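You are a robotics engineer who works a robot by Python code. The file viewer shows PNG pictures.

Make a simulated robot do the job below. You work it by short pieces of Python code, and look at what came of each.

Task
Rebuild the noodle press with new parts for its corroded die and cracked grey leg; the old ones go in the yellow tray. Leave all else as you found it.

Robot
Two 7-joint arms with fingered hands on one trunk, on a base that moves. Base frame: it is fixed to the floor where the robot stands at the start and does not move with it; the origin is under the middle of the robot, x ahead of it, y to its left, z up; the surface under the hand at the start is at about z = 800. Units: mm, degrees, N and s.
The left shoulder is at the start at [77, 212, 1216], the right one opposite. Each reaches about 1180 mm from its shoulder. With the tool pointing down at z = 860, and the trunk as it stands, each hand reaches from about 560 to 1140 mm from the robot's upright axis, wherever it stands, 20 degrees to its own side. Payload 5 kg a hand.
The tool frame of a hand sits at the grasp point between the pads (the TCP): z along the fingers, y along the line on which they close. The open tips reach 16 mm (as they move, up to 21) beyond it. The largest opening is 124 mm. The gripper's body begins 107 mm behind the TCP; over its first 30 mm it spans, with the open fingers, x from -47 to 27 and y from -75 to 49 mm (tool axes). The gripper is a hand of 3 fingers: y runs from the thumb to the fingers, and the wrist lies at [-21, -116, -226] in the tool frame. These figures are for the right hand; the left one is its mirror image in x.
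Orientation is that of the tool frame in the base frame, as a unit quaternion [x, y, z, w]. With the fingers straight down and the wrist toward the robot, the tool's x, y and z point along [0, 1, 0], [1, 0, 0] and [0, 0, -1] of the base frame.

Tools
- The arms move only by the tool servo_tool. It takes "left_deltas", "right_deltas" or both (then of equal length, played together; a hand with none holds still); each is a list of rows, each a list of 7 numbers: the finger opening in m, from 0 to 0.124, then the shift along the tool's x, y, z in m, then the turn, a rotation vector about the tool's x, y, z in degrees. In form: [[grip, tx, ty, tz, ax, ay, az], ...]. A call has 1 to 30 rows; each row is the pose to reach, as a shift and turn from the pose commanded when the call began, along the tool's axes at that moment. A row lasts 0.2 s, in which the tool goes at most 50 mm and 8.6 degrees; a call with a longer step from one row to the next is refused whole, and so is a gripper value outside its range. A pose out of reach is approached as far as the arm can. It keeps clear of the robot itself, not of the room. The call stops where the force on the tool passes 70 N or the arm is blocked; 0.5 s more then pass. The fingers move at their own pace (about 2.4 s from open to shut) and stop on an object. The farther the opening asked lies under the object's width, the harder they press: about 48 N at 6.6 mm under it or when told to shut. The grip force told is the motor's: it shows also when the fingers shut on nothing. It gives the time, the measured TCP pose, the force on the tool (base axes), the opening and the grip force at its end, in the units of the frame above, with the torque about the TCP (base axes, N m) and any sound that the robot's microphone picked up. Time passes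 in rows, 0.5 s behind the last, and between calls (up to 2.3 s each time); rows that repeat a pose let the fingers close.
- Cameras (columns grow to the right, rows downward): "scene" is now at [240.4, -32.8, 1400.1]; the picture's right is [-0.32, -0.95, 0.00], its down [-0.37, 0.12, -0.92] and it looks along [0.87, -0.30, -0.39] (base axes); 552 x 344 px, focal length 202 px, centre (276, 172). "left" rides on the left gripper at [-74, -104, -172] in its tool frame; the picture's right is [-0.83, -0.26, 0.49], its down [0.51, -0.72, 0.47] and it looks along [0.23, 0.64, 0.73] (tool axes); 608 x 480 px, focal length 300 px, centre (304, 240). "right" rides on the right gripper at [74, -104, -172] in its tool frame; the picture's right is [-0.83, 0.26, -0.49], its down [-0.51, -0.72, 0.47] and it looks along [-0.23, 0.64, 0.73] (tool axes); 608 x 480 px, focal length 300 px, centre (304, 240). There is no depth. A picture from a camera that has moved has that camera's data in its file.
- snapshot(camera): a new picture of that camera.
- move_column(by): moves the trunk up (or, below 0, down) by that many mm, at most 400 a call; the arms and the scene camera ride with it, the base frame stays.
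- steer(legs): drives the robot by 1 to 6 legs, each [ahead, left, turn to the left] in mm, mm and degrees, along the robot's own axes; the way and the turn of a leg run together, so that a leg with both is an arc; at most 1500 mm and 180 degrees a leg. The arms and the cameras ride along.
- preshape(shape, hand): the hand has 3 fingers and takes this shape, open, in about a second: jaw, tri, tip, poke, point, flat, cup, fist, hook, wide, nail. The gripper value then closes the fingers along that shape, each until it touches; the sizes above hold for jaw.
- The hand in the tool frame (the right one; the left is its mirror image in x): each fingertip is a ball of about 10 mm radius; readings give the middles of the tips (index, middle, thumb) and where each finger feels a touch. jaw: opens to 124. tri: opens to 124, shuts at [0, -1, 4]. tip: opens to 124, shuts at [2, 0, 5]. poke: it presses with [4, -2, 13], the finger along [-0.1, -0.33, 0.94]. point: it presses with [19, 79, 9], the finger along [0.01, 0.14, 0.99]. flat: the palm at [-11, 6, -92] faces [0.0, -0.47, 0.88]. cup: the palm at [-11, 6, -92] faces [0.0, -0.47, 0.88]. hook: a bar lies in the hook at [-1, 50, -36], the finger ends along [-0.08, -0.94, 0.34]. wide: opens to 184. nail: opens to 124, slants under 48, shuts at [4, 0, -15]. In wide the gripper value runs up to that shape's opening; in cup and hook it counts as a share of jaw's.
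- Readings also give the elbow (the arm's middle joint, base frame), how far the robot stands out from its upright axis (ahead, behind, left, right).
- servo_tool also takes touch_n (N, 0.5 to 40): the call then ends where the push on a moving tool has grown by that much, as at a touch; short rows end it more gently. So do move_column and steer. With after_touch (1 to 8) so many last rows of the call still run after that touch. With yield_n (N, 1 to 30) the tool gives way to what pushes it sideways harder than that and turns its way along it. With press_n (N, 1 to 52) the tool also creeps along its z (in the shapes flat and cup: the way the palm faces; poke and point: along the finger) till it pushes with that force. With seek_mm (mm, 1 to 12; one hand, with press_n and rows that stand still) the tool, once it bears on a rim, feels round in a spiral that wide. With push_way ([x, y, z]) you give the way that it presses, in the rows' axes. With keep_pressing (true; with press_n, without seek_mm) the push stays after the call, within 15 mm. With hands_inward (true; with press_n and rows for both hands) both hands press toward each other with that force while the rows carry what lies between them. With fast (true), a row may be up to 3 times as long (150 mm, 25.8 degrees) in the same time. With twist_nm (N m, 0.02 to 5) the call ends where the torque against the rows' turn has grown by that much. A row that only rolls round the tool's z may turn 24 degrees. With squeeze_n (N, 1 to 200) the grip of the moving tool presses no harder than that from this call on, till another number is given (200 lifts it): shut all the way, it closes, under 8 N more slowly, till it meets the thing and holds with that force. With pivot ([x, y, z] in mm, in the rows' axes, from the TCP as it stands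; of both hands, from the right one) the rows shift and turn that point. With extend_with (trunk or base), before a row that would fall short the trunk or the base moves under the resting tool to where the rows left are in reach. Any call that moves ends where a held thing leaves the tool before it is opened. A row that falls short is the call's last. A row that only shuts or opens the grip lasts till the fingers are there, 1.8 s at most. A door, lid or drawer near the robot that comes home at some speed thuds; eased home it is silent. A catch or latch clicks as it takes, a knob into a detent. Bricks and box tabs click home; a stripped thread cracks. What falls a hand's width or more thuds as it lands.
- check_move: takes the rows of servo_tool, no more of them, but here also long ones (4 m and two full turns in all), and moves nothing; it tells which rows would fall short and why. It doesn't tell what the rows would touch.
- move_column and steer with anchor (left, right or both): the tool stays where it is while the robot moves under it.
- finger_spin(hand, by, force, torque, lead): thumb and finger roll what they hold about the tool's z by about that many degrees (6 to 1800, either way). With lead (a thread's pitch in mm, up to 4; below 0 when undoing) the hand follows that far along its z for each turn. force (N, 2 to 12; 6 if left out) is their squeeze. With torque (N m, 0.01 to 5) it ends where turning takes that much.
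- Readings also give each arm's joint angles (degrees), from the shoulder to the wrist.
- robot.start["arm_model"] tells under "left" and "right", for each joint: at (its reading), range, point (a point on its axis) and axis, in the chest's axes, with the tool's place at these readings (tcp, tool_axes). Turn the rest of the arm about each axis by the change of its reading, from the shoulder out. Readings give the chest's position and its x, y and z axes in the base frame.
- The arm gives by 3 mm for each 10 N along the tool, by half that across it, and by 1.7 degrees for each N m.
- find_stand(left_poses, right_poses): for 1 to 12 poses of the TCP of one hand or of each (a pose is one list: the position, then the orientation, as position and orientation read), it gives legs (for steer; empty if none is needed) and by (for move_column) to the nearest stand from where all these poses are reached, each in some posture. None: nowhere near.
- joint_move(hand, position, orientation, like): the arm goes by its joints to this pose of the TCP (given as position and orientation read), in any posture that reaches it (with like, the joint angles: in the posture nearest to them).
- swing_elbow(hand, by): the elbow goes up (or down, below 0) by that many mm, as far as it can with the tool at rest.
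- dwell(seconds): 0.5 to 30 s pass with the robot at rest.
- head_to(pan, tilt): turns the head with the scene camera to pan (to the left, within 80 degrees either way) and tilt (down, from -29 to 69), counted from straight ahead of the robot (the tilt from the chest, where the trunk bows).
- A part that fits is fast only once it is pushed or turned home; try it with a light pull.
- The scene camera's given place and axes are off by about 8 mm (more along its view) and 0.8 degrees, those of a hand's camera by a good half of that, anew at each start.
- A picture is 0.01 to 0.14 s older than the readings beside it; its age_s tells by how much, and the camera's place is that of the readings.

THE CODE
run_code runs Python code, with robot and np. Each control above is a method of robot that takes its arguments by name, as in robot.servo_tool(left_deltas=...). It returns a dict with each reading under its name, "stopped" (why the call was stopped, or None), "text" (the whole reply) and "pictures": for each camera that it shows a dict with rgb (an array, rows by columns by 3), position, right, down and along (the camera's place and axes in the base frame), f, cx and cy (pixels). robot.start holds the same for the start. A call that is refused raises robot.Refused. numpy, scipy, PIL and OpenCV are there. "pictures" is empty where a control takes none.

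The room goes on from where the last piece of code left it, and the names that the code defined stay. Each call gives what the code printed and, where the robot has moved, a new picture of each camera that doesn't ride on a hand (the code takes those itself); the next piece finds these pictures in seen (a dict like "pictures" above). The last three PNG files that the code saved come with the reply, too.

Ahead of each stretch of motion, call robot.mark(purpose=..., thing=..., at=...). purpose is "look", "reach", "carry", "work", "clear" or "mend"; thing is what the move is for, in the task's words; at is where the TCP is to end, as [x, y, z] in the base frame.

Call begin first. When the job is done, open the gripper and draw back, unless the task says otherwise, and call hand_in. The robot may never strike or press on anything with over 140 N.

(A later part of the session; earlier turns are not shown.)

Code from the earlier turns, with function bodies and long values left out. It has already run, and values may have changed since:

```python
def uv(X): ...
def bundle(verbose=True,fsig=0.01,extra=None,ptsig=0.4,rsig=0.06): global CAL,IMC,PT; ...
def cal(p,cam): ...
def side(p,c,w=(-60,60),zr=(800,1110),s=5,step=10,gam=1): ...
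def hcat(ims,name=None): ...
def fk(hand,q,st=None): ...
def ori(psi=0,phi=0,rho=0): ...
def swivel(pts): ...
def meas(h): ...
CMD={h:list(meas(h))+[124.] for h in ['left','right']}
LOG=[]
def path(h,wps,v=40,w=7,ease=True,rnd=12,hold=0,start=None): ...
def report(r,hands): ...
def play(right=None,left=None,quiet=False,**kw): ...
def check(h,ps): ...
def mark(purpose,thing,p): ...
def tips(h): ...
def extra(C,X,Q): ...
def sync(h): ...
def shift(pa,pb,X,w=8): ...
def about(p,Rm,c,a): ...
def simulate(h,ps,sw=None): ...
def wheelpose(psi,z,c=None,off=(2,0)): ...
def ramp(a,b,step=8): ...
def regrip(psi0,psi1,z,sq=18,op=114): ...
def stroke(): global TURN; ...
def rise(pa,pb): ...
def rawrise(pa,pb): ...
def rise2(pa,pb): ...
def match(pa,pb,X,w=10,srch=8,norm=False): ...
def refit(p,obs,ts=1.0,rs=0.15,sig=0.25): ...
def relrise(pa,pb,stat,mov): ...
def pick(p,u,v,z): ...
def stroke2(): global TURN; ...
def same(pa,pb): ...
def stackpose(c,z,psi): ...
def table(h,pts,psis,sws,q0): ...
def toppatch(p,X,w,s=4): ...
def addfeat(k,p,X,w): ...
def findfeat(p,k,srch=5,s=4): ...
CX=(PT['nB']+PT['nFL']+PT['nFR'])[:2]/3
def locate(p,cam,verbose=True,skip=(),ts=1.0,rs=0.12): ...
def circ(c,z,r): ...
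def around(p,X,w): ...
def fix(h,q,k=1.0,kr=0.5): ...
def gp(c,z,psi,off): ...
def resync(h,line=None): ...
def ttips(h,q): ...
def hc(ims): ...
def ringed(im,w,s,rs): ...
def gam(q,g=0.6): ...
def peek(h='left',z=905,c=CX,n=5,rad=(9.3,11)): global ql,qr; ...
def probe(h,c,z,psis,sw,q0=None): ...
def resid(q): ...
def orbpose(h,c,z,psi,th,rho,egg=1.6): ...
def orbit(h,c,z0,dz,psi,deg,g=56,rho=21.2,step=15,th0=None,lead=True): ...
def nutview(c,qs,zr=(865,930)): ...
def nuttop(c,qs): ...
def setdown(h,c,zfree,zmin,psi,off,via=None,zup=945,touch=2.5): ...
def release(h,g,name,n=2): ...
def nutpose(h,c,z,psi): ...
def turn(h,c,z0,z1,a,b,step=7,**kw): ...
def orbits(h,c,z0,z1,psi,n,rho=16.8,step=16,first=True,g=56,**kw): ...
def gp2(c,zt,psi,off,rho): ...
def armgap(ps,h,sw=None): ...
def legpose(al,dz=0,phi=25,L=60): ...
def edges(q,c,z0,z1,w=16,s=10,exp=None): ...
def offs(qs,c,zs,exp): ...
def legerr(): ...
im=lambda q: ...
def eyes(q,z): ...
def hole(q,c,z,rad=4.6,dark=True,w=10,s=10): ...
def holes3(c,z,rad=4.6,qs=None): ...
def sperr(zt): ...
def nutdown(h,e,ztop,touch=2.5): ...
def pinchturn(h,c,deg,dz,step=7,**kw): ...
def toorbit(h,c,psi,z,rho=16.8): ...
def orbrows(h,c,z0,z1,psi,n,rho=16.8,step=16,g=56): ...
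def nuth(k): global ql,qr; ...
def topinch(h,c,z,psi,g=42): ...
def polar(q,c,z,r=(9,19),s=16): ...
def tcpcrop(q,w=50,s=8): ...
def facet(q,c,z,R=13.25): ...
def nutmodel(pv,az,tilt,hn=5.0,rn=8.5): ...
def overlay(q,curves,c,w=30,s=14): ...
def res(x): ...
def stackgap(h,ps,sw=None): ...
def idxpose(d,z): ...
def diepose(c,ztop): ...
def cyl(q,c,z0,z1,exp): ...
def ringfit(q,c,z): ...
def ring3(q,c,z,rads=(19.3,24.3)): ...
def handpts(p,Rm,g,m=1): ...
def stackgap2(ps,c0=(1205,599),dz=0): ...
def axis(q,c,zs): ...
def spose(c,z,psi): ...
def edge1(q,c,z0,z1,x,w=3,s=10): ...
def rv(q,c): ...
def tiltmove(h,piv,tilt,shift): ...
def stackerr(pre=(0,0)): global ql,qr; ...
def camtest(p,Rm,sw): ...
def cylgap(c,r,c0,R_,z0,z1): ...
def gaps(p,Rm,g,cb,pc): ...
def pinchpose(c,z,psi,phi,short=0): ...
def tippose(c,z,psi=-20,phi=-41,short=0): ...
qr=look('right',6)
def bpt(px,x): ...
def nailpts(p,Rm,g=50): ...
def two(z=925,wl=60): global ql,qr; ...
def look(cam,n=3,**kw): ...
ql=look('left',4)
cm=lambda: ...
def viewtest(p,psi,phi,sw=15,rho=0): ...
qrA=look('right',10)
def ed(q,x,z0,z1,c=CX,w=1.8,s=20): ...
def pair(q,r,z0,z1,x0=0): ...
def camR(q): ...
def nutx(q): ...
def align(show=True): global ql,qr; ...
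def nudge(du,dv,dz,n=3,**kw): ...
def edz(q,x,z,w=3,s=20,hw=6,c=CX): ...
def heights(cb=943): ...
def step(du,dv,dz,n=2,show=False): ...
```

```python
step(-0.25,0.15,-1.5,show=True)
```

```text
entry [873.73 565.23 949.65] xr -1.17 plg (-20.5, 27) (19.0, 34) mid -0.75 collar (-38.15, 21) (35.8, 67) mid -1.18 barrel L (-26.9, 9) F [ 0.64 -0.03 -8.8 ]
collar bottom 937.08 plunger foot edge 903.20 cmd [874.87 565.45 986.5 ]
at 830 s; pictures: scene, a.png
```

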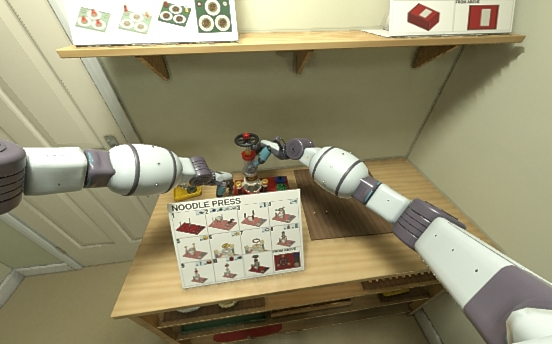

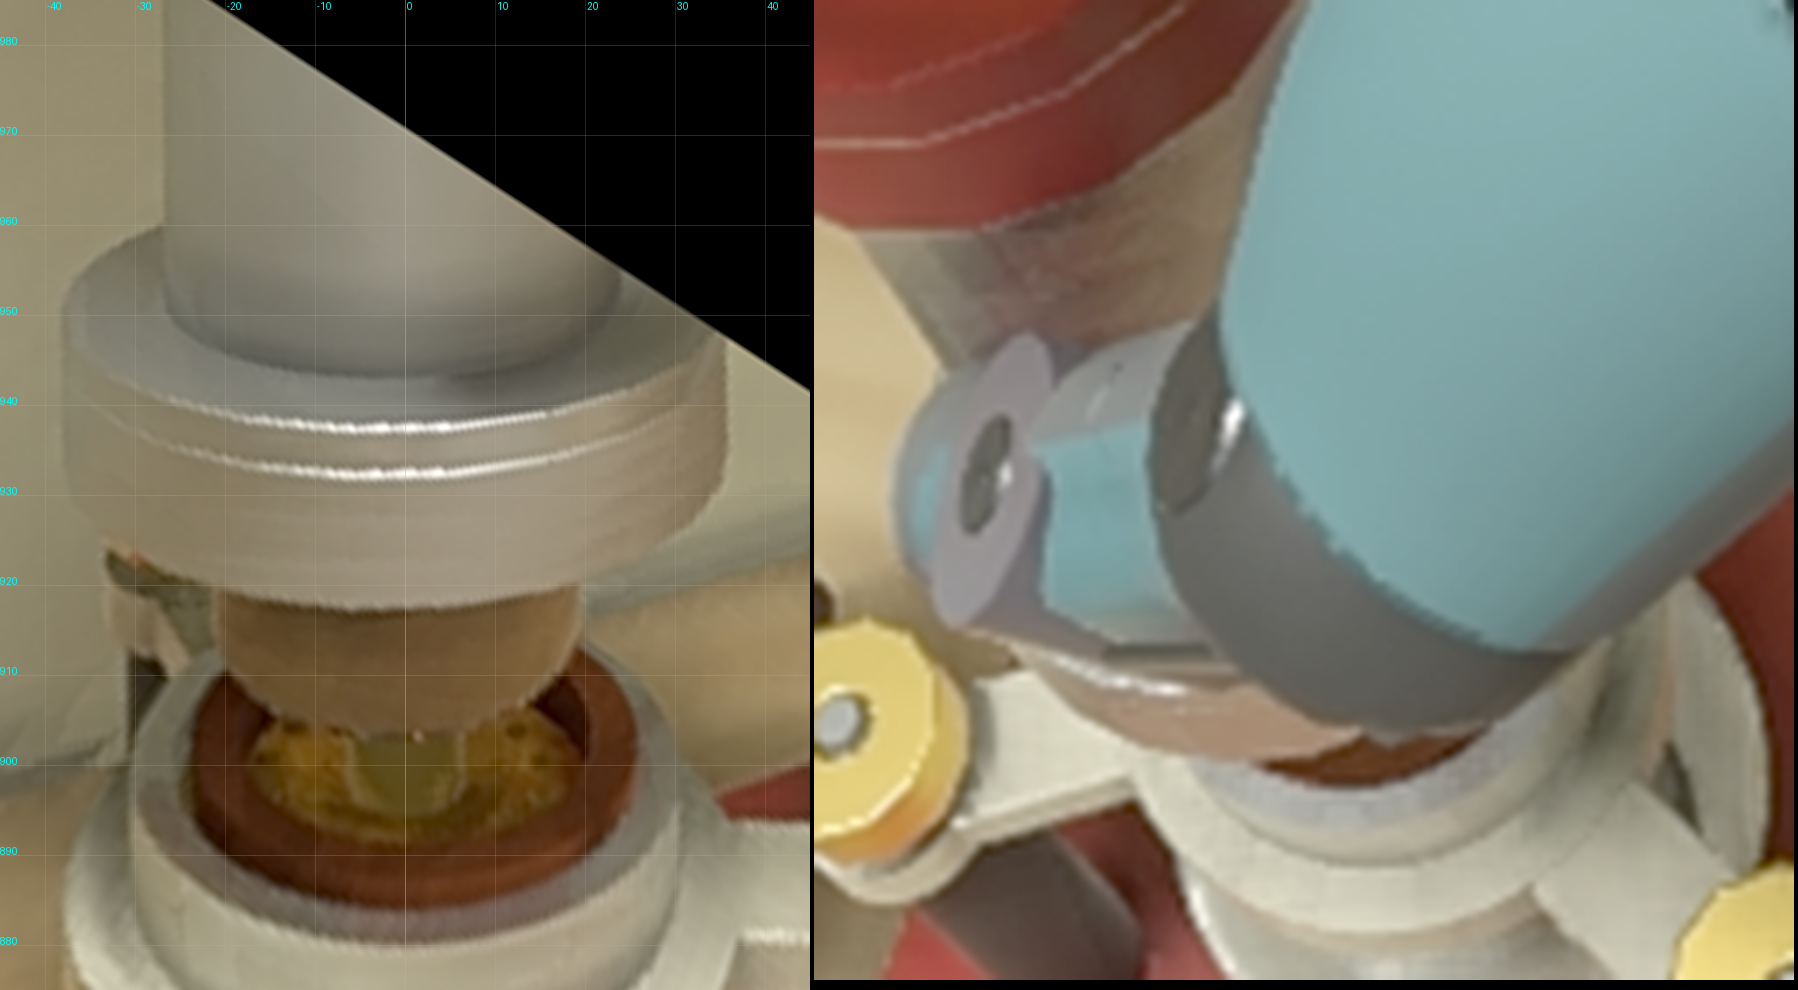

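```python
qJ=(ql,qr)
step(-0.5,-1.35,0.0,n=3,show=True)
```

```text
entry [874.13 564.91 950.03] xr -1.01 plg (-21.7, 40) (18.95, 29) mid -1.38 collar (-37.5, 21) (36.7, 69) mid -0.40 barrel L (-26.35, 12) F [-0.54  1.09 -8.2 ]
collar bottom 937.40 plunger foot edge 903.20 cmd [874.37 564.1  986.5 ]
at 830 s; pictures: scene, a.png
```

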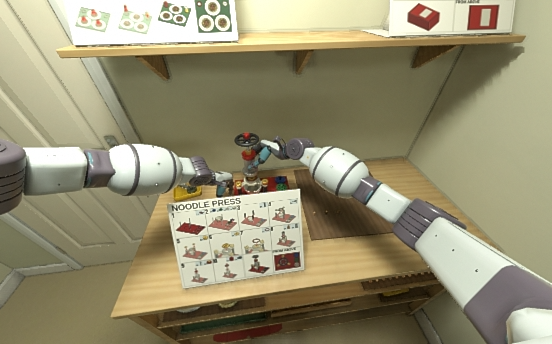

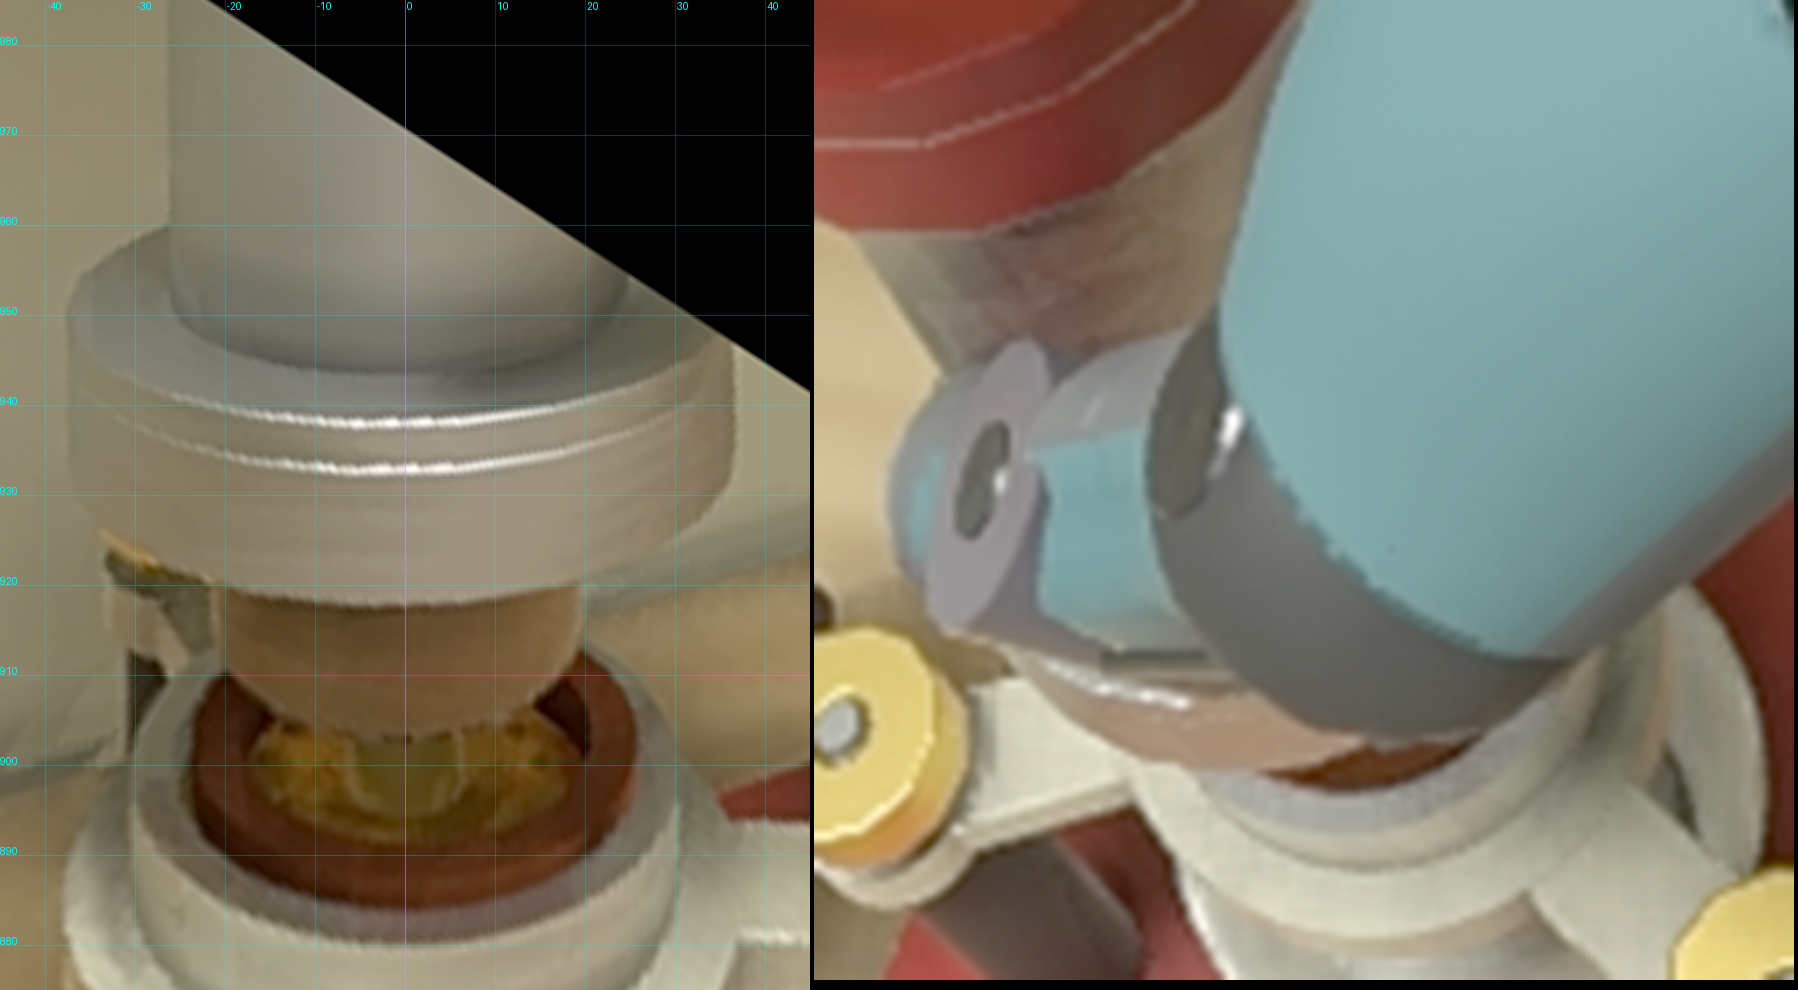

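```python
qK=(ql,qr)
step(-0.7,-0.9,0.0,n=3,show=False)
def lidx(q):
    # stack seen from the right camera, in that camera's own frame
    return q
hcat([side(q[0],CX,w=(-42,42),zr=(890,965),s=7,step=10,gam=.7) for q in (qJ,qK,(ql,qr))],'a.png')
```

```text
entry [873.59 563.39 949.76] xr -2.39 plg (-21.75, 21) (19.95, 21) mid -0.90 collar (-38.0, 22) (36.55, 69) mid -0.73 barrel L (-26.5, 21) F [ 0.35  0.37 -8.3 ]
collar bottom 935.26 plunger foot edge 902.50 cmd [873.67 563.2  986.5 ]
at 832 s; pictures: scene, a.png
```

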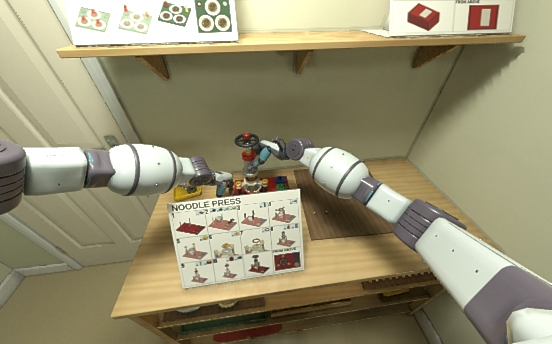

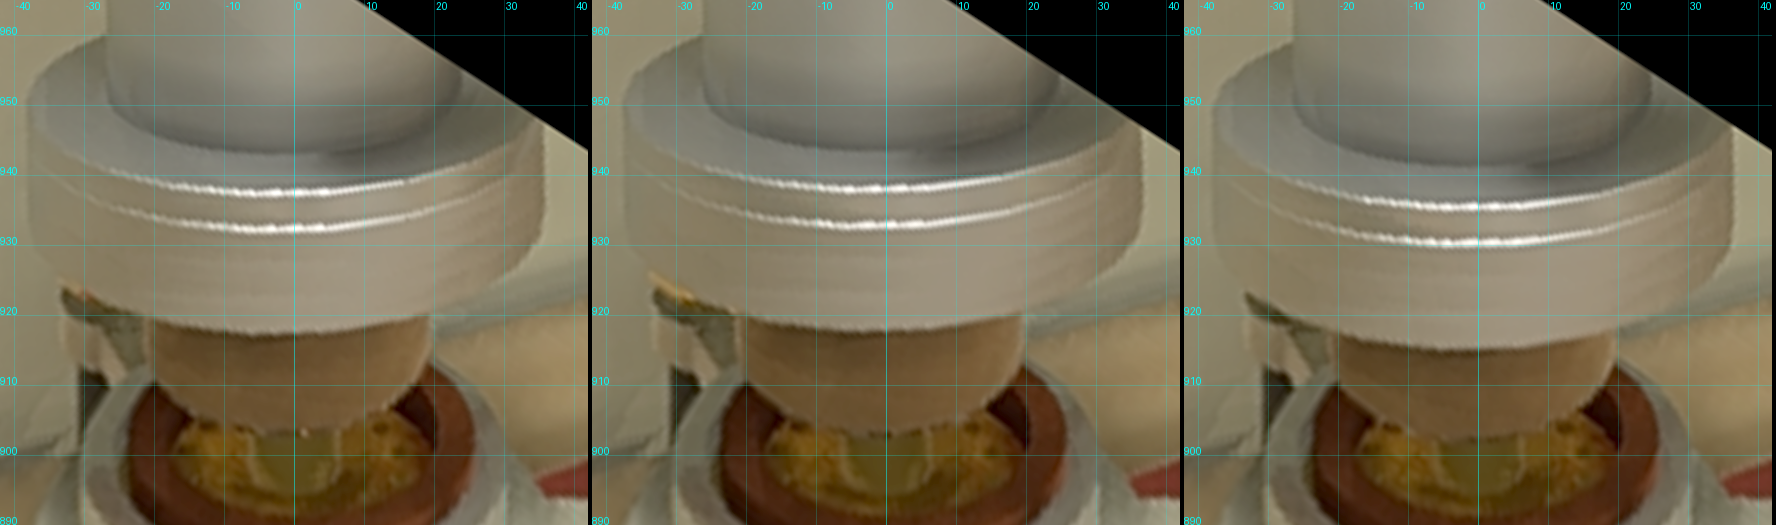

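```python
qL=(ql,qr)
r=nudge(0.1,0.3,-2.8,n=4,touch_n=2.5)
align(False);heights(933.5)
hcat([side(q[0],CX,w=(-42,42),zr=(890,965),s=7,step=10,gam=.7) for q in (qL,(ql,qr))]+[side(qr,CX,w=(-50,50),zr=(860,1150),s=3,step=10,gam=.7)],'a.png')
```

```text
Traceback (most recent call last):
  File "code266", line 3, in <module>
    align(False);heights(933.5)
    ~~~~~^^^^^^^
  File "code255", line 11, in align
    pl,pr_=ed(ql,-21.25,915,min(cb-19,930)),ed(ql,19.25,917,min(cb-18,930))
           ~~^^^^^^^^^^^^^^^^^^^^^^^^^^^^^^
  File "code254", line 3, in ed
    a=x+np.arange(-5,5,1/s);z=np.arange(z0,z1,.25);im=remap(q,c3+a[None,:,None]*rt+z[:,None,None]*Z).astype(float).mean(0)
                                                      ~~~~~^^^^^^^^^^^^^^^^^^^^^^^^^^^^^^^^^^^^^^^^^
  File "code13", line 7, in remap
    return cv2.remap(p['rgb'],q[...,0].astype(np.float32),q[...,1].astype(np.float32),cv2.INTER_CUBIC)
           ~~~~~~~~~^^^^^^^^^^^^^^^^^^^^^^^^^^^^^^^^^^^^^^^^^^^^^^^^^^^^^^^^^^^^^^^^^^^^^^^^^^^^^^^^^^
cv2.error: OpenCV(4.12.0) /io/opencv/modules/imgproc/src/imgwarp.cpp:1703: error: (-215:Assertion failed) !_map1.empty() in function 'remap'
at 833 s; pictures: scene
```

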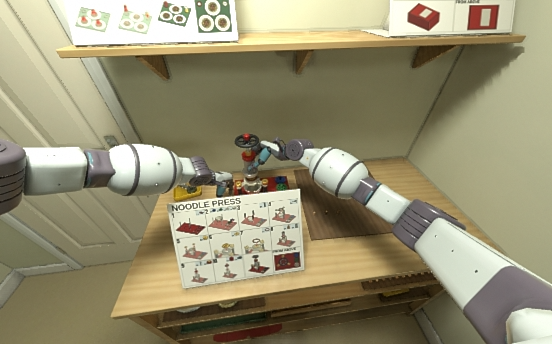

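```python
report(r,['right']);heights(933.5)
print('collar',pair(ql,37.2,931,939,-0.7))
d=qr['true'][2]-1049
for z,rad in ((1181,11.2),(1103,14.4),(1085,30.6)): print('R',edges(qr,CX,z+d-5,z+d+5,w=rad+8,exp=rad)[:2])
hcat([side(q[0],CX,w=(-42,42),zr=(890,965),s=7,step=10,gam=.7) for q in (qL,(ql,qr))],'a.png')
hcat([side(q,CX,w=(-50,50),zr=(860,1170),s=4,step=10,gam=.7) for q in (qrA,qr)],'b.png')
```

```text
t 832.6 stopped None
  > right_touch: [[6.1, 23.1, 3.0], [-15.6, 22.2, 5.6], [-0.8, -24.4, 3.4]]
  > right joints allow a turn about the tool's z of: [130.0, -10.0]
right pos [872.76 564.72 987.8 ] -cmd [-1.02  1.22  4.1 ] rot [0.05, 0.03, -0.02] F [-0.59 -0.55 -7.3 ] T [-0.02, -0.0, 0.02] gap 37.9 grip 27.9
   tips [[7.6, 29.2, 5.4], [-16.4, 29.7, 5.0], [0.5, -33.5, 4.5]] q [56, 28, -53, 75, -104, 35, -144] sw -32 {'card': 52, 'shelf': 262, 'brk': 274, 'wall': 106, 'low': 1012} chest [ 881.47 -286.39 1382.  ]
collar bottom 932.47 plunger foot edge 902.65 cmd [873.77 563.5  983.7 ]
collar z 935: -38.55 35.90 mid -1.32 w 74.45 (g 19 70)
R (np.float64(0.5000000000002807), np.float64(21.90000000000031))
R (np.float64(-0.9499999999996938), np.float64(28.000000000000398))
R (np.float64(-1.0499999999994643), np.float64(60.00000000000086))
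at 833 s; pictures: a.png, b.png
```

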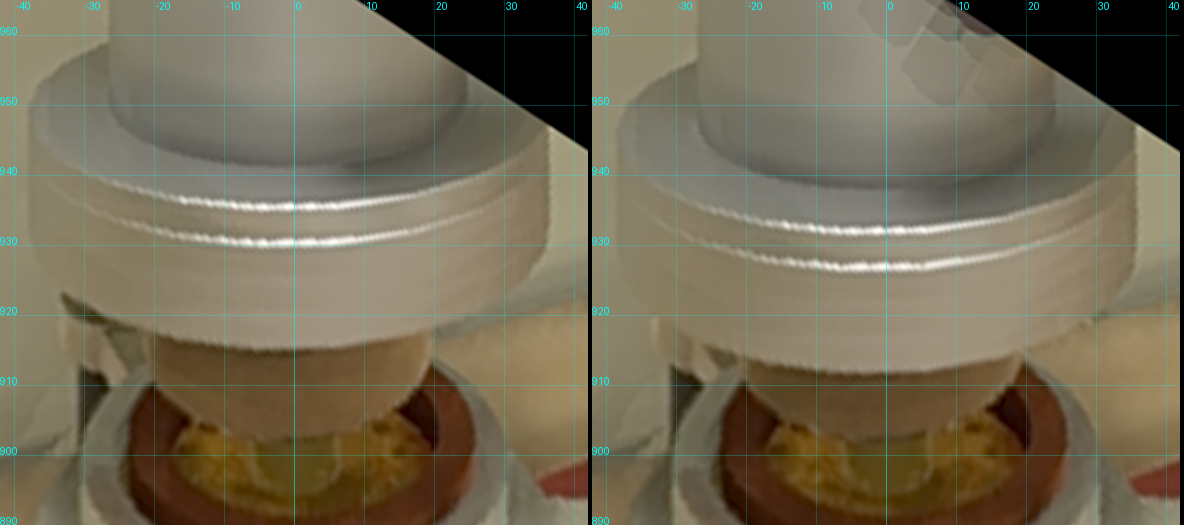

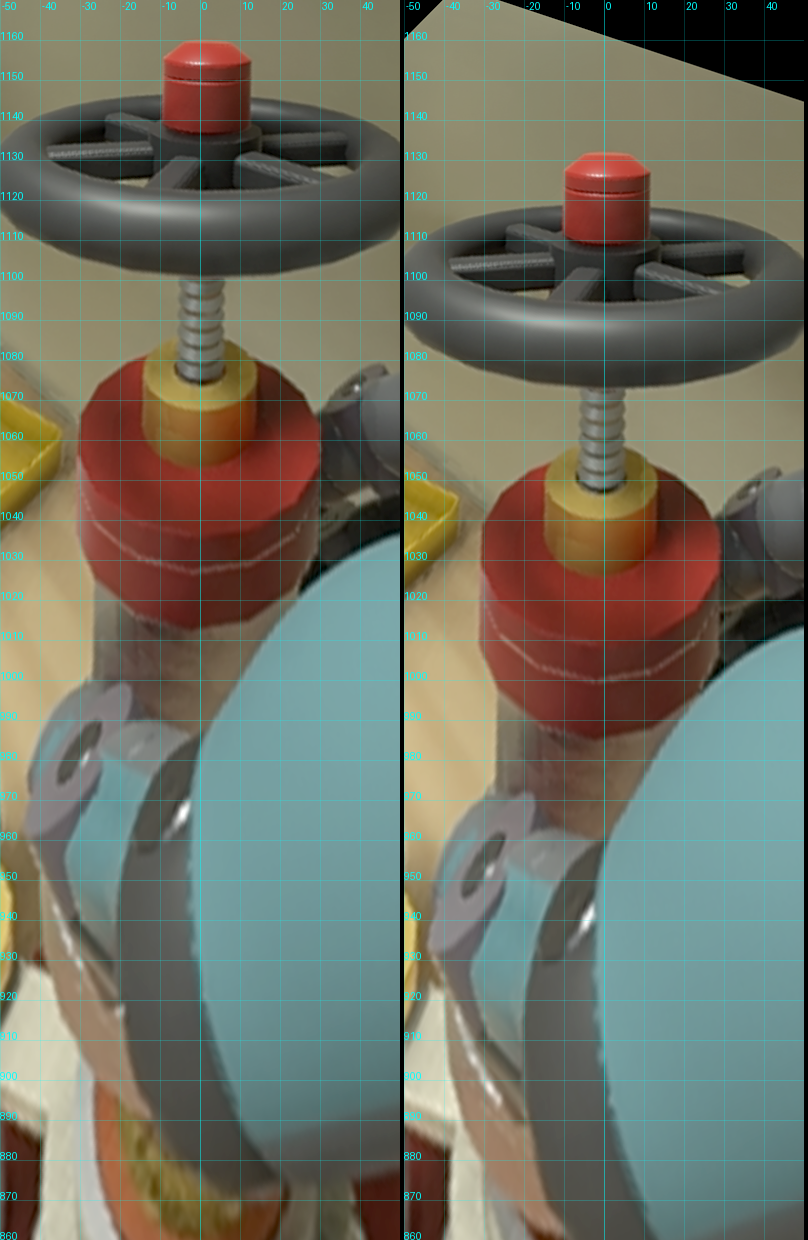

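```python
p0,R0,g=CMD['right']
pa,Ra=tiltmove('right',(872.8,562.6,948),(0.45,0.8),(1.85,2.5))
ps=path('right',[(pa+[0,0,-2.5],Ra,None,1.5),(pa+[0,0,-8],None,None,2.5),(pa+[0.6,-1.0,-21],None,None,3)],rnd=6)
mark('carry','noodle press barrel',pa+[0.6,-1.0,-36])
r=play(right=ps,touch_n=3)
def seatview(cb):
    global ql,qr
    ql=look('left',8,verbose=False);qr=look('right',8,verbose=False);d=qr['true'][2]-1049
    print('R true',qr['true'],'cmd',CMD['right'][0],'collar',pair(ql,36.9,cb-2,cb+8,0),'barrel',pair(ql,25.4,cb+22,cb+34,0))
    o=[(z+d,edges(qr,CX,z+d-5,z+d+5,w=rad+8,exp=rad)[0]) for z,rad in ((1181,11.2),(1103,14.4),(1085,30.6))];a=np.polyfit(*np.array(o).T,1)
    print('R',np.round(o,2).tolist(),'lean %.2f'%np.degrees(a[0]),'at collar %.2f'%np.polyval(a,cb+8),'nuts %.2f'%nutx(qr))
    hcat([side(ql,CX,w=(-45,45),zr=(870,980),s=9,step=10,gam=.7),side(qr,CX,w=(-50,50),zr=(850,1130),s=3.5,step=10,gam=.7)],'a.png')
seatview(913);heights(913)
```

```text
t 835.1 stopped None
  > right_touch: [[7.1, 23.0, 2.9], [-15.5, 22.1, 4.8], [-0.8, -25.5, 3.5]]
  > right joints allow a turn about the tool's z of: [130.0, -10.0]
right pos [876.15 565.32 966.4 ] -cmd [0.2  0.81 3.69] rot [0.1, 0.08, 0.05] F [-0.2  0.1 -8.3] T [0.01, -0.05, 0.0] gap 37.9 grip 28.3
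   tips [[9.2, 29.0, 5.1], [-16.4, 29.7, 5.0], [-1.4, -32.5, 4.0]] q [55, 28, -53, 74, -103, 34, -147] sw -32 {'card': 47, 'shelf': 283, 'brk': 293, 'wall': 106, 'low': 993} chest [ 881.47 -286.39 1382.  ]
R true [875.93 563.38 966.  ] cmd [875.94 564.5  962.71] collar z 916: -37.40 35.85 mid -0.77 w 73.25 (g 23 44) barrel z 941: -25.40 24.90 mid -0.25 w 50.30 (g 9 18)
R [[1098.0, -0.85], [1020.0, -1.05], [1002.0, -0.8]] lean 0.02 at collar -0.95 nuts 0.01
collar bottom 912.34 plunger foot edge 906.45 cmd [875.94 564.5  962.71]
at 835 s; pictures: scene, a.png
```

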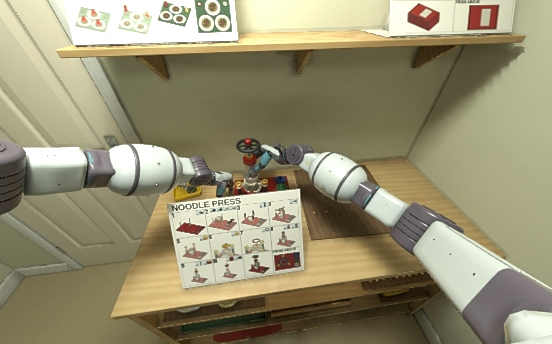

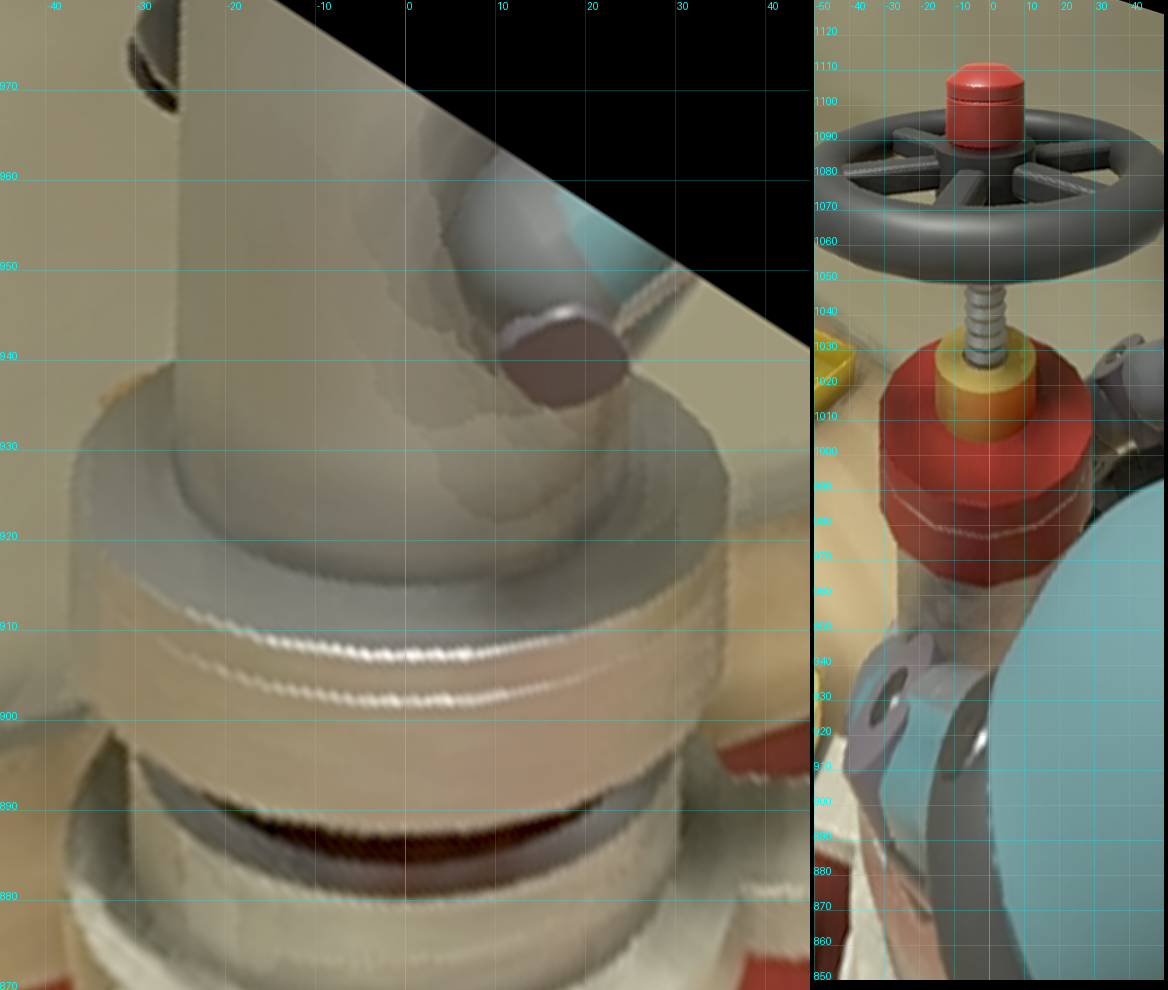

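```python
print([ed(ql,-25.3,z,z+6) for z in (932,942,952,962,974)])
pa,Ra=tiltmove('right',(874.5,563.5,912),(0.5,-0.5),(0.85,0.0))
ps=path('right',[(pa+[0,0,-6],Ra,None,2.5),(pa+[0,0,-19],None,None,1.5)],rnd=6)
r=play(right=ps,touch_n=4)
cb=meas('right')[0][2]-53.5
seatview(cb);heights(cb)
```

```text
[(-25.55, 16), (-25.45, 29), (-25.25, 26), (-25.05, 15), (-24.95, 100)]
t 837.6 stopped stopped in row 10 (right hand): the force on the tool changed by as much as was asked; the commanded pose now lies on the row's line, as far along as the tool got
  > right_touch: [[6.7, 23.3, 2.9], [-15.2, 21.9, 5.1], [-0.2, -25.5, 3.2]]
  > right joints allow a turn about the tool's z of: [130.0, -10.0]
  > stopped in row 10 (right hand): the force on the tool changed by as much as was asked; the commanded pose now lies on the row's line, as far along as the tool got
right pos [874.83 565.6  953.1 ] -cmd [-1.52  0.66  9.39] rot [0.58, 0.19, -0.02] F [-0.57 -0.41 -7.1 ] T [0.03, -0.01, 0.05] gap 38.1 grip 28.2
   tips [[9.2, 29.0, 5.1], [-15.0, 28.8, 5.5], [1.1, -32.7, 4.1]] q [54, 27, -54, 72, -103, 33, -149] sw -32 {'card': 44, 'shelf': 298, 'brk': 304, 'wall': 106, 'low': 977} chest [ 881.38 -286.95 1382.  ]
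R true [875.87 565.15 952.5 ] cmd [876.35 564.95 943.71] collar z 903: -37.50 36.65 mid -0.43 w 74.15 (g 10 26) barrel z 928: -25.55 27.20 mid 0.82 w 52.75 (g 17 15)
R [[1084.5, -0.55], [1006.5, -0.5], [988.5, -0.4]] lean -0.07 at collar -0.33 nuts 0.00
collar bottom 898.61 plunger foot edge 902.45 cmd [876.35 564.95 943.71]
at 838 s; pictures: scene, a.png
```

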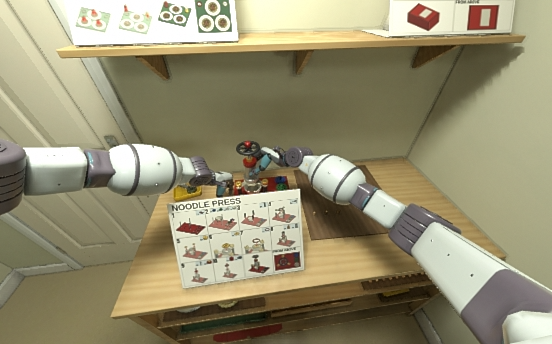

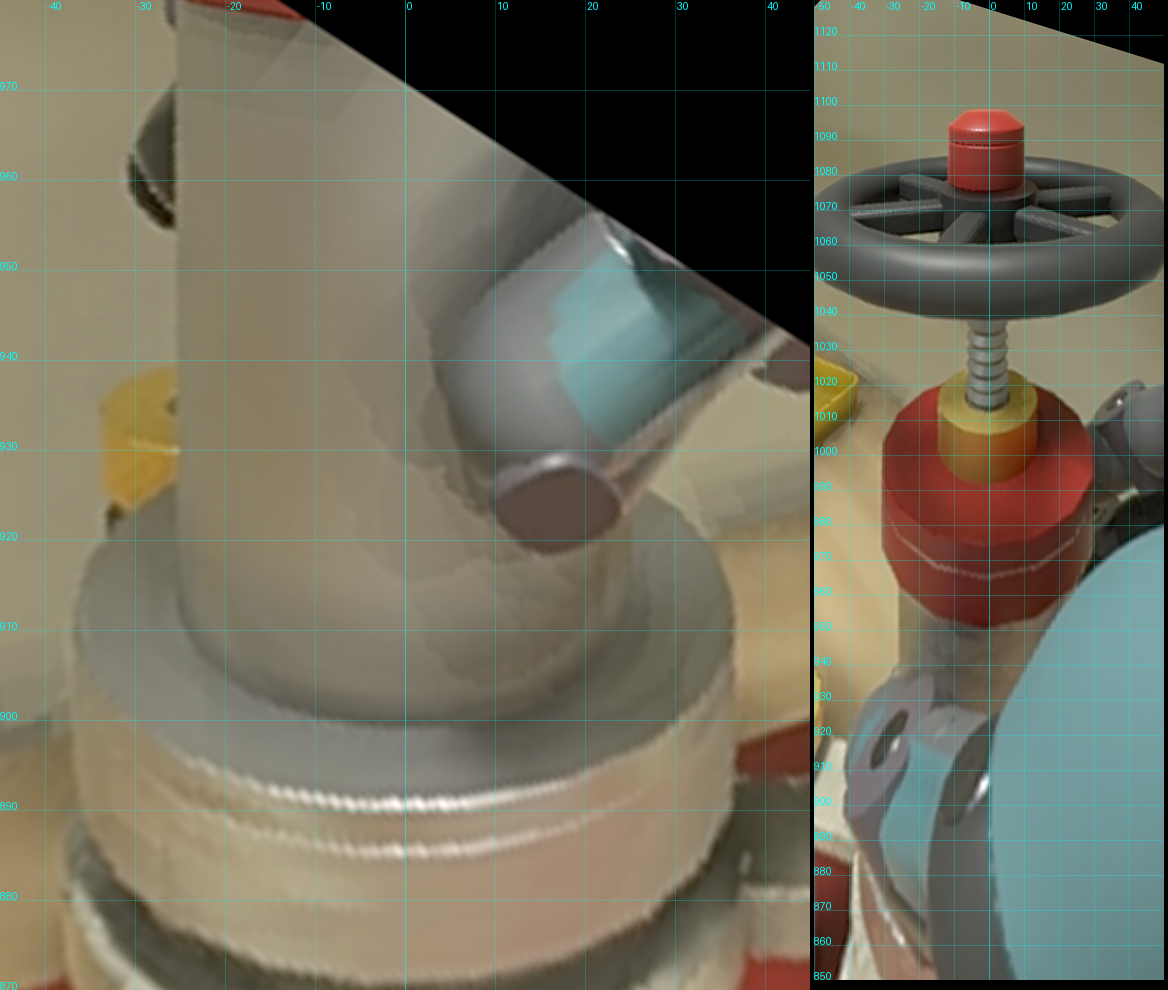

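```python
resync('right');CMD['right'][0][2]=952.5-3.7
ims=[]
for nm,cam in (('L5','left'),('R6','right'),('L11','left'),('R12','right'),('R31','right'),('R32','right'),('R33','right'),('R34','right')):
    q=globals()[nm];q=cal(q,cam) if nm not in IMC else IMC[nm]
    print(nm,uv(q['position']));ims.append(side(q,CX,w=(-45,45),zr=(860,1110),s=3,step=10,gam=.8))
ims.append(side(qr,CX,w=(-45,45),zr=(860,1110),s=3,step=10,gam=.8));print(uv(qr['position']))
hcat(ims,'a.png')
for l in LOG:
    if 60<l[1]<175: print(l[0],l[1],np.round(l[3][0],1),'psi %.0f'%np.degrees(np.arctan2(-l[2][1][0,1],l[2][1][1,1])),l[5][l[0]+'_finger_gap'],np.round(l[5][l[0]+'_joint angles']).astype(int).tolist(),str(l[4])[:30])
```

```text
L5 [ 676.3   259.98 1411.95]
R6 [1071.97  456.41 1146.62]
L11 [ 778.24  477.86 1236.93]
R12 [1008.04  482.43 1102.56]
R31 [ 995.25  464.37 1100.77]
R32 [ 995.07  464.62 1100.67]
R33 [ 996.69  465.28 1100.38]
R34 [ 994.75  465.25 1113.38]
[ 971.68  458.96 1116.02]
left 64.0 [ 872.5  561.5 1070.2] psi -85 102.0 [73, 13, -44, 56, 77, -84, -56] None
left 67.8 [ 877.3  565.1 1069. ] psi 45 100.2 [66, 4, -47, 73, 5, -108, 77] None
left 72.5 [ 874.3  563.4 1071.7] psi -85 95.8 [73, 13, -45, 56, 78, -84, -55] None
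left 76.4 [ 876.6  566.3 1072.2] psi 45 94.5 [67, 4, -48, 72, 6, -108, 78] None
left 78.2 [ 876.3  566.9 1078.8] psi 45 92.6 [68, 4, -47, 72, 6, -109, 77] None
left 80.1 [ 876.7  565.2 1070.7] psi 45 92.9 [67, 5, -48, 72, 7, -108, 78] None
right 82.4 [877.4 566.1 949.8] psi 12 39.9 [52, 21, -41, 62, -86, 44, -171] None
left 82.4 [ 876.2  566.2 1071.9] psi 45 115.1 [67, 5, -48, 72, 7, -108, 78] None
right 83.8 [876.3 565.2 950.6] psi 12 39.0 [52, 22, -42, 63, -87, 44, -170] None
right 87.1 [876.2 564.9 950.5] psi 12 39.3 [52, 22, -42, 63, -87, 44, -170] None
left 87.1 [ 829.1  550.  1117.3] psi -55 119.0 [69, 22, -43, 77, 65, -79, -19] None
right 88.5 [877.  566.2 951.6] psi 12 38.8 [52, 22, -42, 63, -87, 44, -170] stopped in row 5 (right hand):
right 91.7 [876.9 563.1 949.9] psi 12 69.0 [52, 22, -42, 63, -87, 44, -170] None
left 91.7 [ 876.2  562.2 1072.8] psi -85 98.4 [73, 13, -44, 56, 77, -84, -55] None
left 95.6 [ 875.6  564.9 1073.9] psi 45 98.3 [67, 4, -47, 72, 5, -108, 77] None
left 100.8 [ 876.1  560.7 1074.6] psi -85 96.3 [74, 13, -45, 56, 78, -84, -55] None
left 104.6 [ 876.1  565.7 1075.5] psi 45 97.1 [68, 5, -48, 72, 7, -108, 78] None
right 109.8 [878.5 563.3 948.3] psi 4 65.9 [50, 24, -44, 69, -95, 36, -158] None
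left 109.8 [ 831.   547.6 1119.6] psi -55 116.2 [69, 22, -43, 77, 65, -79, -19] None
right 114.6 [879.7 564.7 946.7] psi 4 41.0 [50, 24, -44, 69, -95, 36, -158] None
right 116.7 [878.5 565.2 949.6] psi 4 39.3 [50, 24, -44, 70, -96, 37, -157] stopped in row 5 (right hand):
right 119.9 [878.9 565.8 948.9] psi 4 68.8 [50, 24, -44, 69, -95, 36, -158] None
left 119.9 [ 874.5  562.8 1076.1] psi -100 116.2 [77, 9, -45, 46, 82, -92, -73] None
left 122.2 [ 873.3  563.9 1075.4] psi -100 97.6 [77, 9, -45, 46, 81, -92, -72] None
left 126.3 [ 878.1  564.3 1075.8] psi 50 98.4 [68, 3, -47, 70, 6, -110, 81] None
left 131.3 [ 873.4  562.2 1075.4] psi -100 105.3 [77, 10, -46, 46, 82, -91, -72] None
left 135.5 [ 877.1  565.3 1076.5] psi 50 105.0 [68, 4, -48, 70, 7, -110, 82] None
right 137.2 [879.  565.1 947.5] psi 4 40.6 [50, 24, -44, 69, -95, 36, -158] None
left 147.1 [ 690.   500.8 1064.1] psi -25 115.0 [57, 37, -40, 95, 51, -76, 11] None
right 149.3 [878.4 564.6 961.6] psi 4 37.6 [50, 25, -44, 71, -96, 36, -155] None
right 151.8 [ 879.6  565.5 1010. ] psi 4 37.4 [53, 27, -45, 75, -99, 38, -148] None
right 156.7 [1208.3  600.5  878.4] psi -27 37.9 [41, 39, -36, 65, -97, 20, -148] None
right 159.2 [1207.1  597.9  857.7] psi -27 38.4 [40, 37, -35, 63, -92, 20, -155] stopped in row 10 (right hand)
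right 165.8 [1042.1  520.9 1056. ] psi 10 40.8 [68, 39, -58, 94, -134, 73, -143] None
right 170.4 [870.  561.5 982.1] psi 10 35.5 [100, 21, -115, 79, -121, 46, -112] None
right 172.7 [872.9 564.  977.8] psi 10 12.4 [99, 21, -115, 78, -121, 46, -112] None
at 838 s; pictures: none, as the robot has not moved
```

View /workdir/runs/start0/a.png

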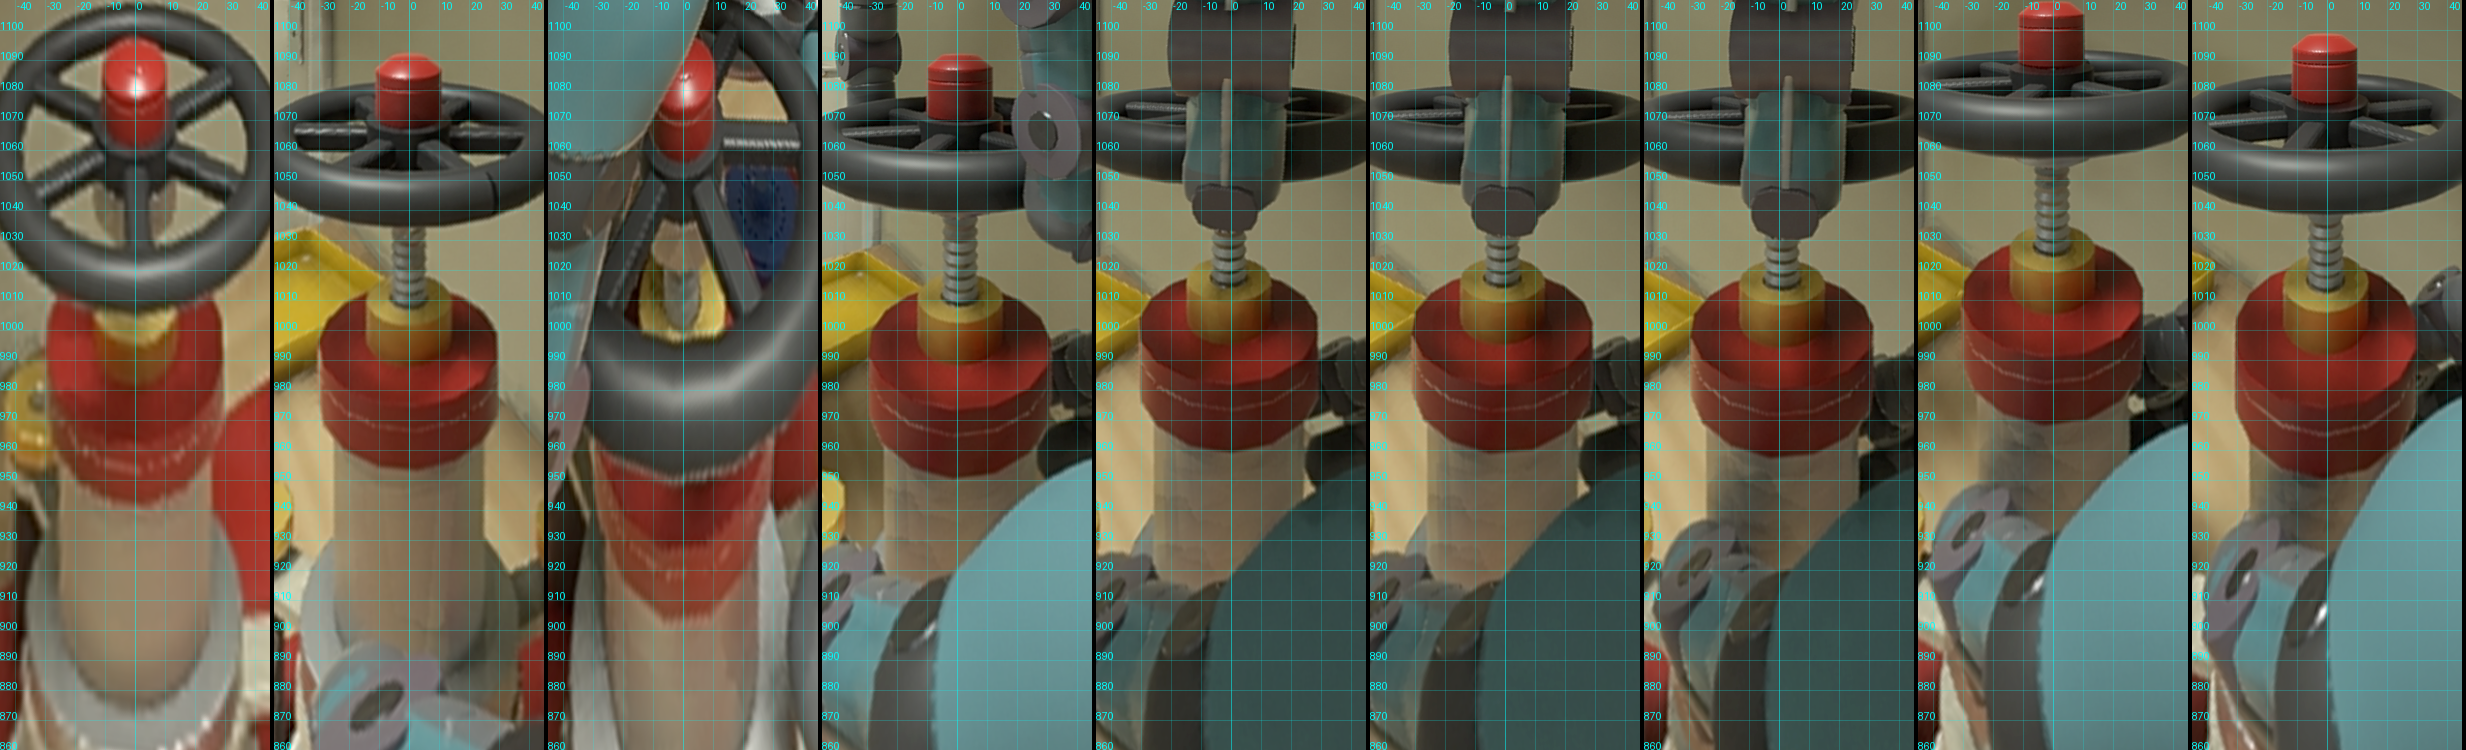

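```python
mark('carry','noodle press barrel',CMD['right'][0]+[0,0,1])
r=play(right=path('right',[(CMD['right'][0]+[0,0,-2.2],None,None)],v=1))
cb=898.5;seatview(cb);heights(cb)
pw,Rw=wheelpose(50,1073.5)
psl=path('left',[((770,520,1040),ori(-5,0,0),118),((835,552,1128),ori(30),118),(pw+[0,0,48],Rw,118,30),(pw,Rw,118,18)],v=40,start=[CMD['left'][0],CMD['left'][1],124])
for sw in (25,0,-25,-40): simulate('left',psl,sw)
for sw in (25,0,-25,-40): simulate('left',psl+[wheelpose(a,1070)+(0,) for a in ramp(50,-100,10)],sw)
print(swivel(fk('left',[68,3,-47,70,6,-110,81])[0]),swivel(fk('left',[77,9,-45,46,82,-92,-73])[0]))
```

```text
t 838.6 stopped None
  > right_touch: [[8.0, 22.6, 2.8], [-15.0, 22.1, 4.5], [-0.5, -24.8, 3.4]]
  > right joints allow a turn about the tool's z of: [130.0, -10.0]
right pos [874.95 565.44 952.9 ] -cmd [-1.4   0.49  6.3 ] rot [0.25, 0.35, -0.02] F [-1.71  2.71 -4.4 ] T [0.12, -0.03, 0.04] gap 38.1 grip 27.5
   tips [[9.2, 29.0, 5.1], [-15.0, 28.8, 5.5], [1.1, -32.7, 4.1]] q [55, 27, -54, 72, -102, 33, -148] sw -32 {'card': 45, 'shelf': 297, 'brk': 303, 'wall': 105, 'low': 978} chest [ 881.26 -286.78 1382.1 ]
R true [875.71 565.09 952.25] cmd [876.35 564.95 946.6 ] collar z 902: -37.50 36.60 mid -0.45 w 74.10 (g 10 9) barrel z 926: -25.25 23.90 mid -0.68 w 49.15 (g 19 14)
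R [[1084.25, -0.45], [1006.25, -0.4], [988.25, -0.3]] lean -0.07 at collar -0.23 nuts 0.36
collar bottom 898.58 plunger foot edge 902.45 cmd [876.35 564.95 946.6 ]
left n 17 worst {'card': 45, 'shelf': 23, 'brk': 141, 'wall': 118, 'low': 934} ikerr 0.0 qend [ 105.    9. -116.   69.   71.  -84.  114.]
left n 17 worst {'card': 7, 'shelf': 23, 'brk': 143, 'wall': 118, 'low': 934} ikerr 0.0 qend [ 92.  12. -92.  69.  51. -96. 107.]
left n 17 worst {'card': -35, 'shelf': 23, 'brk': 144, 'wall': 118, 'low': 934} ikerr 0.0 qend [  78.   10.  -68.   69.   29. -106.   95.]
left n 17 worst {'card': -58, 'shelf': 24, 'brk': 144, 'wall': 118, 'low': 934} ikerr 0.0 qend [  71.    6.  -55.   69.   14. -109.   86.]
left n 33 worst {'card': 45, 'shelf': 23, 'brk': 89, 'wall': 63, 'low': 934} ikerr 0.0 qend [ 100.   13. -116.   44.  149.  -68.  -85.]
left n 33 worst {'card': 7, 'shelf': 23, 'brk': 105, 'wall': 60, 'low': 934} ikerr 0.0 qend [ 91.  15. -91.  44. 124. -74. -77.]
left n 33 worst {'card': -35, 'shelf': 23, 'brk': 126, 'wall': 59, 'low': 934} ikerr 0.0 qend [ 82.  13. -65.  44. 100. -83. -74.]
left n 33 worst {'card': -58, 'shelf': 24, 'brk': 126, 'wall': 59, 'low': 934} ikerr 0.0 qend [ 78.  10. -50.  44.  86. -89. -73.]
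-48.64085990671781 -45.18113473557141
at 839 s; pictures: scene, a.png
```

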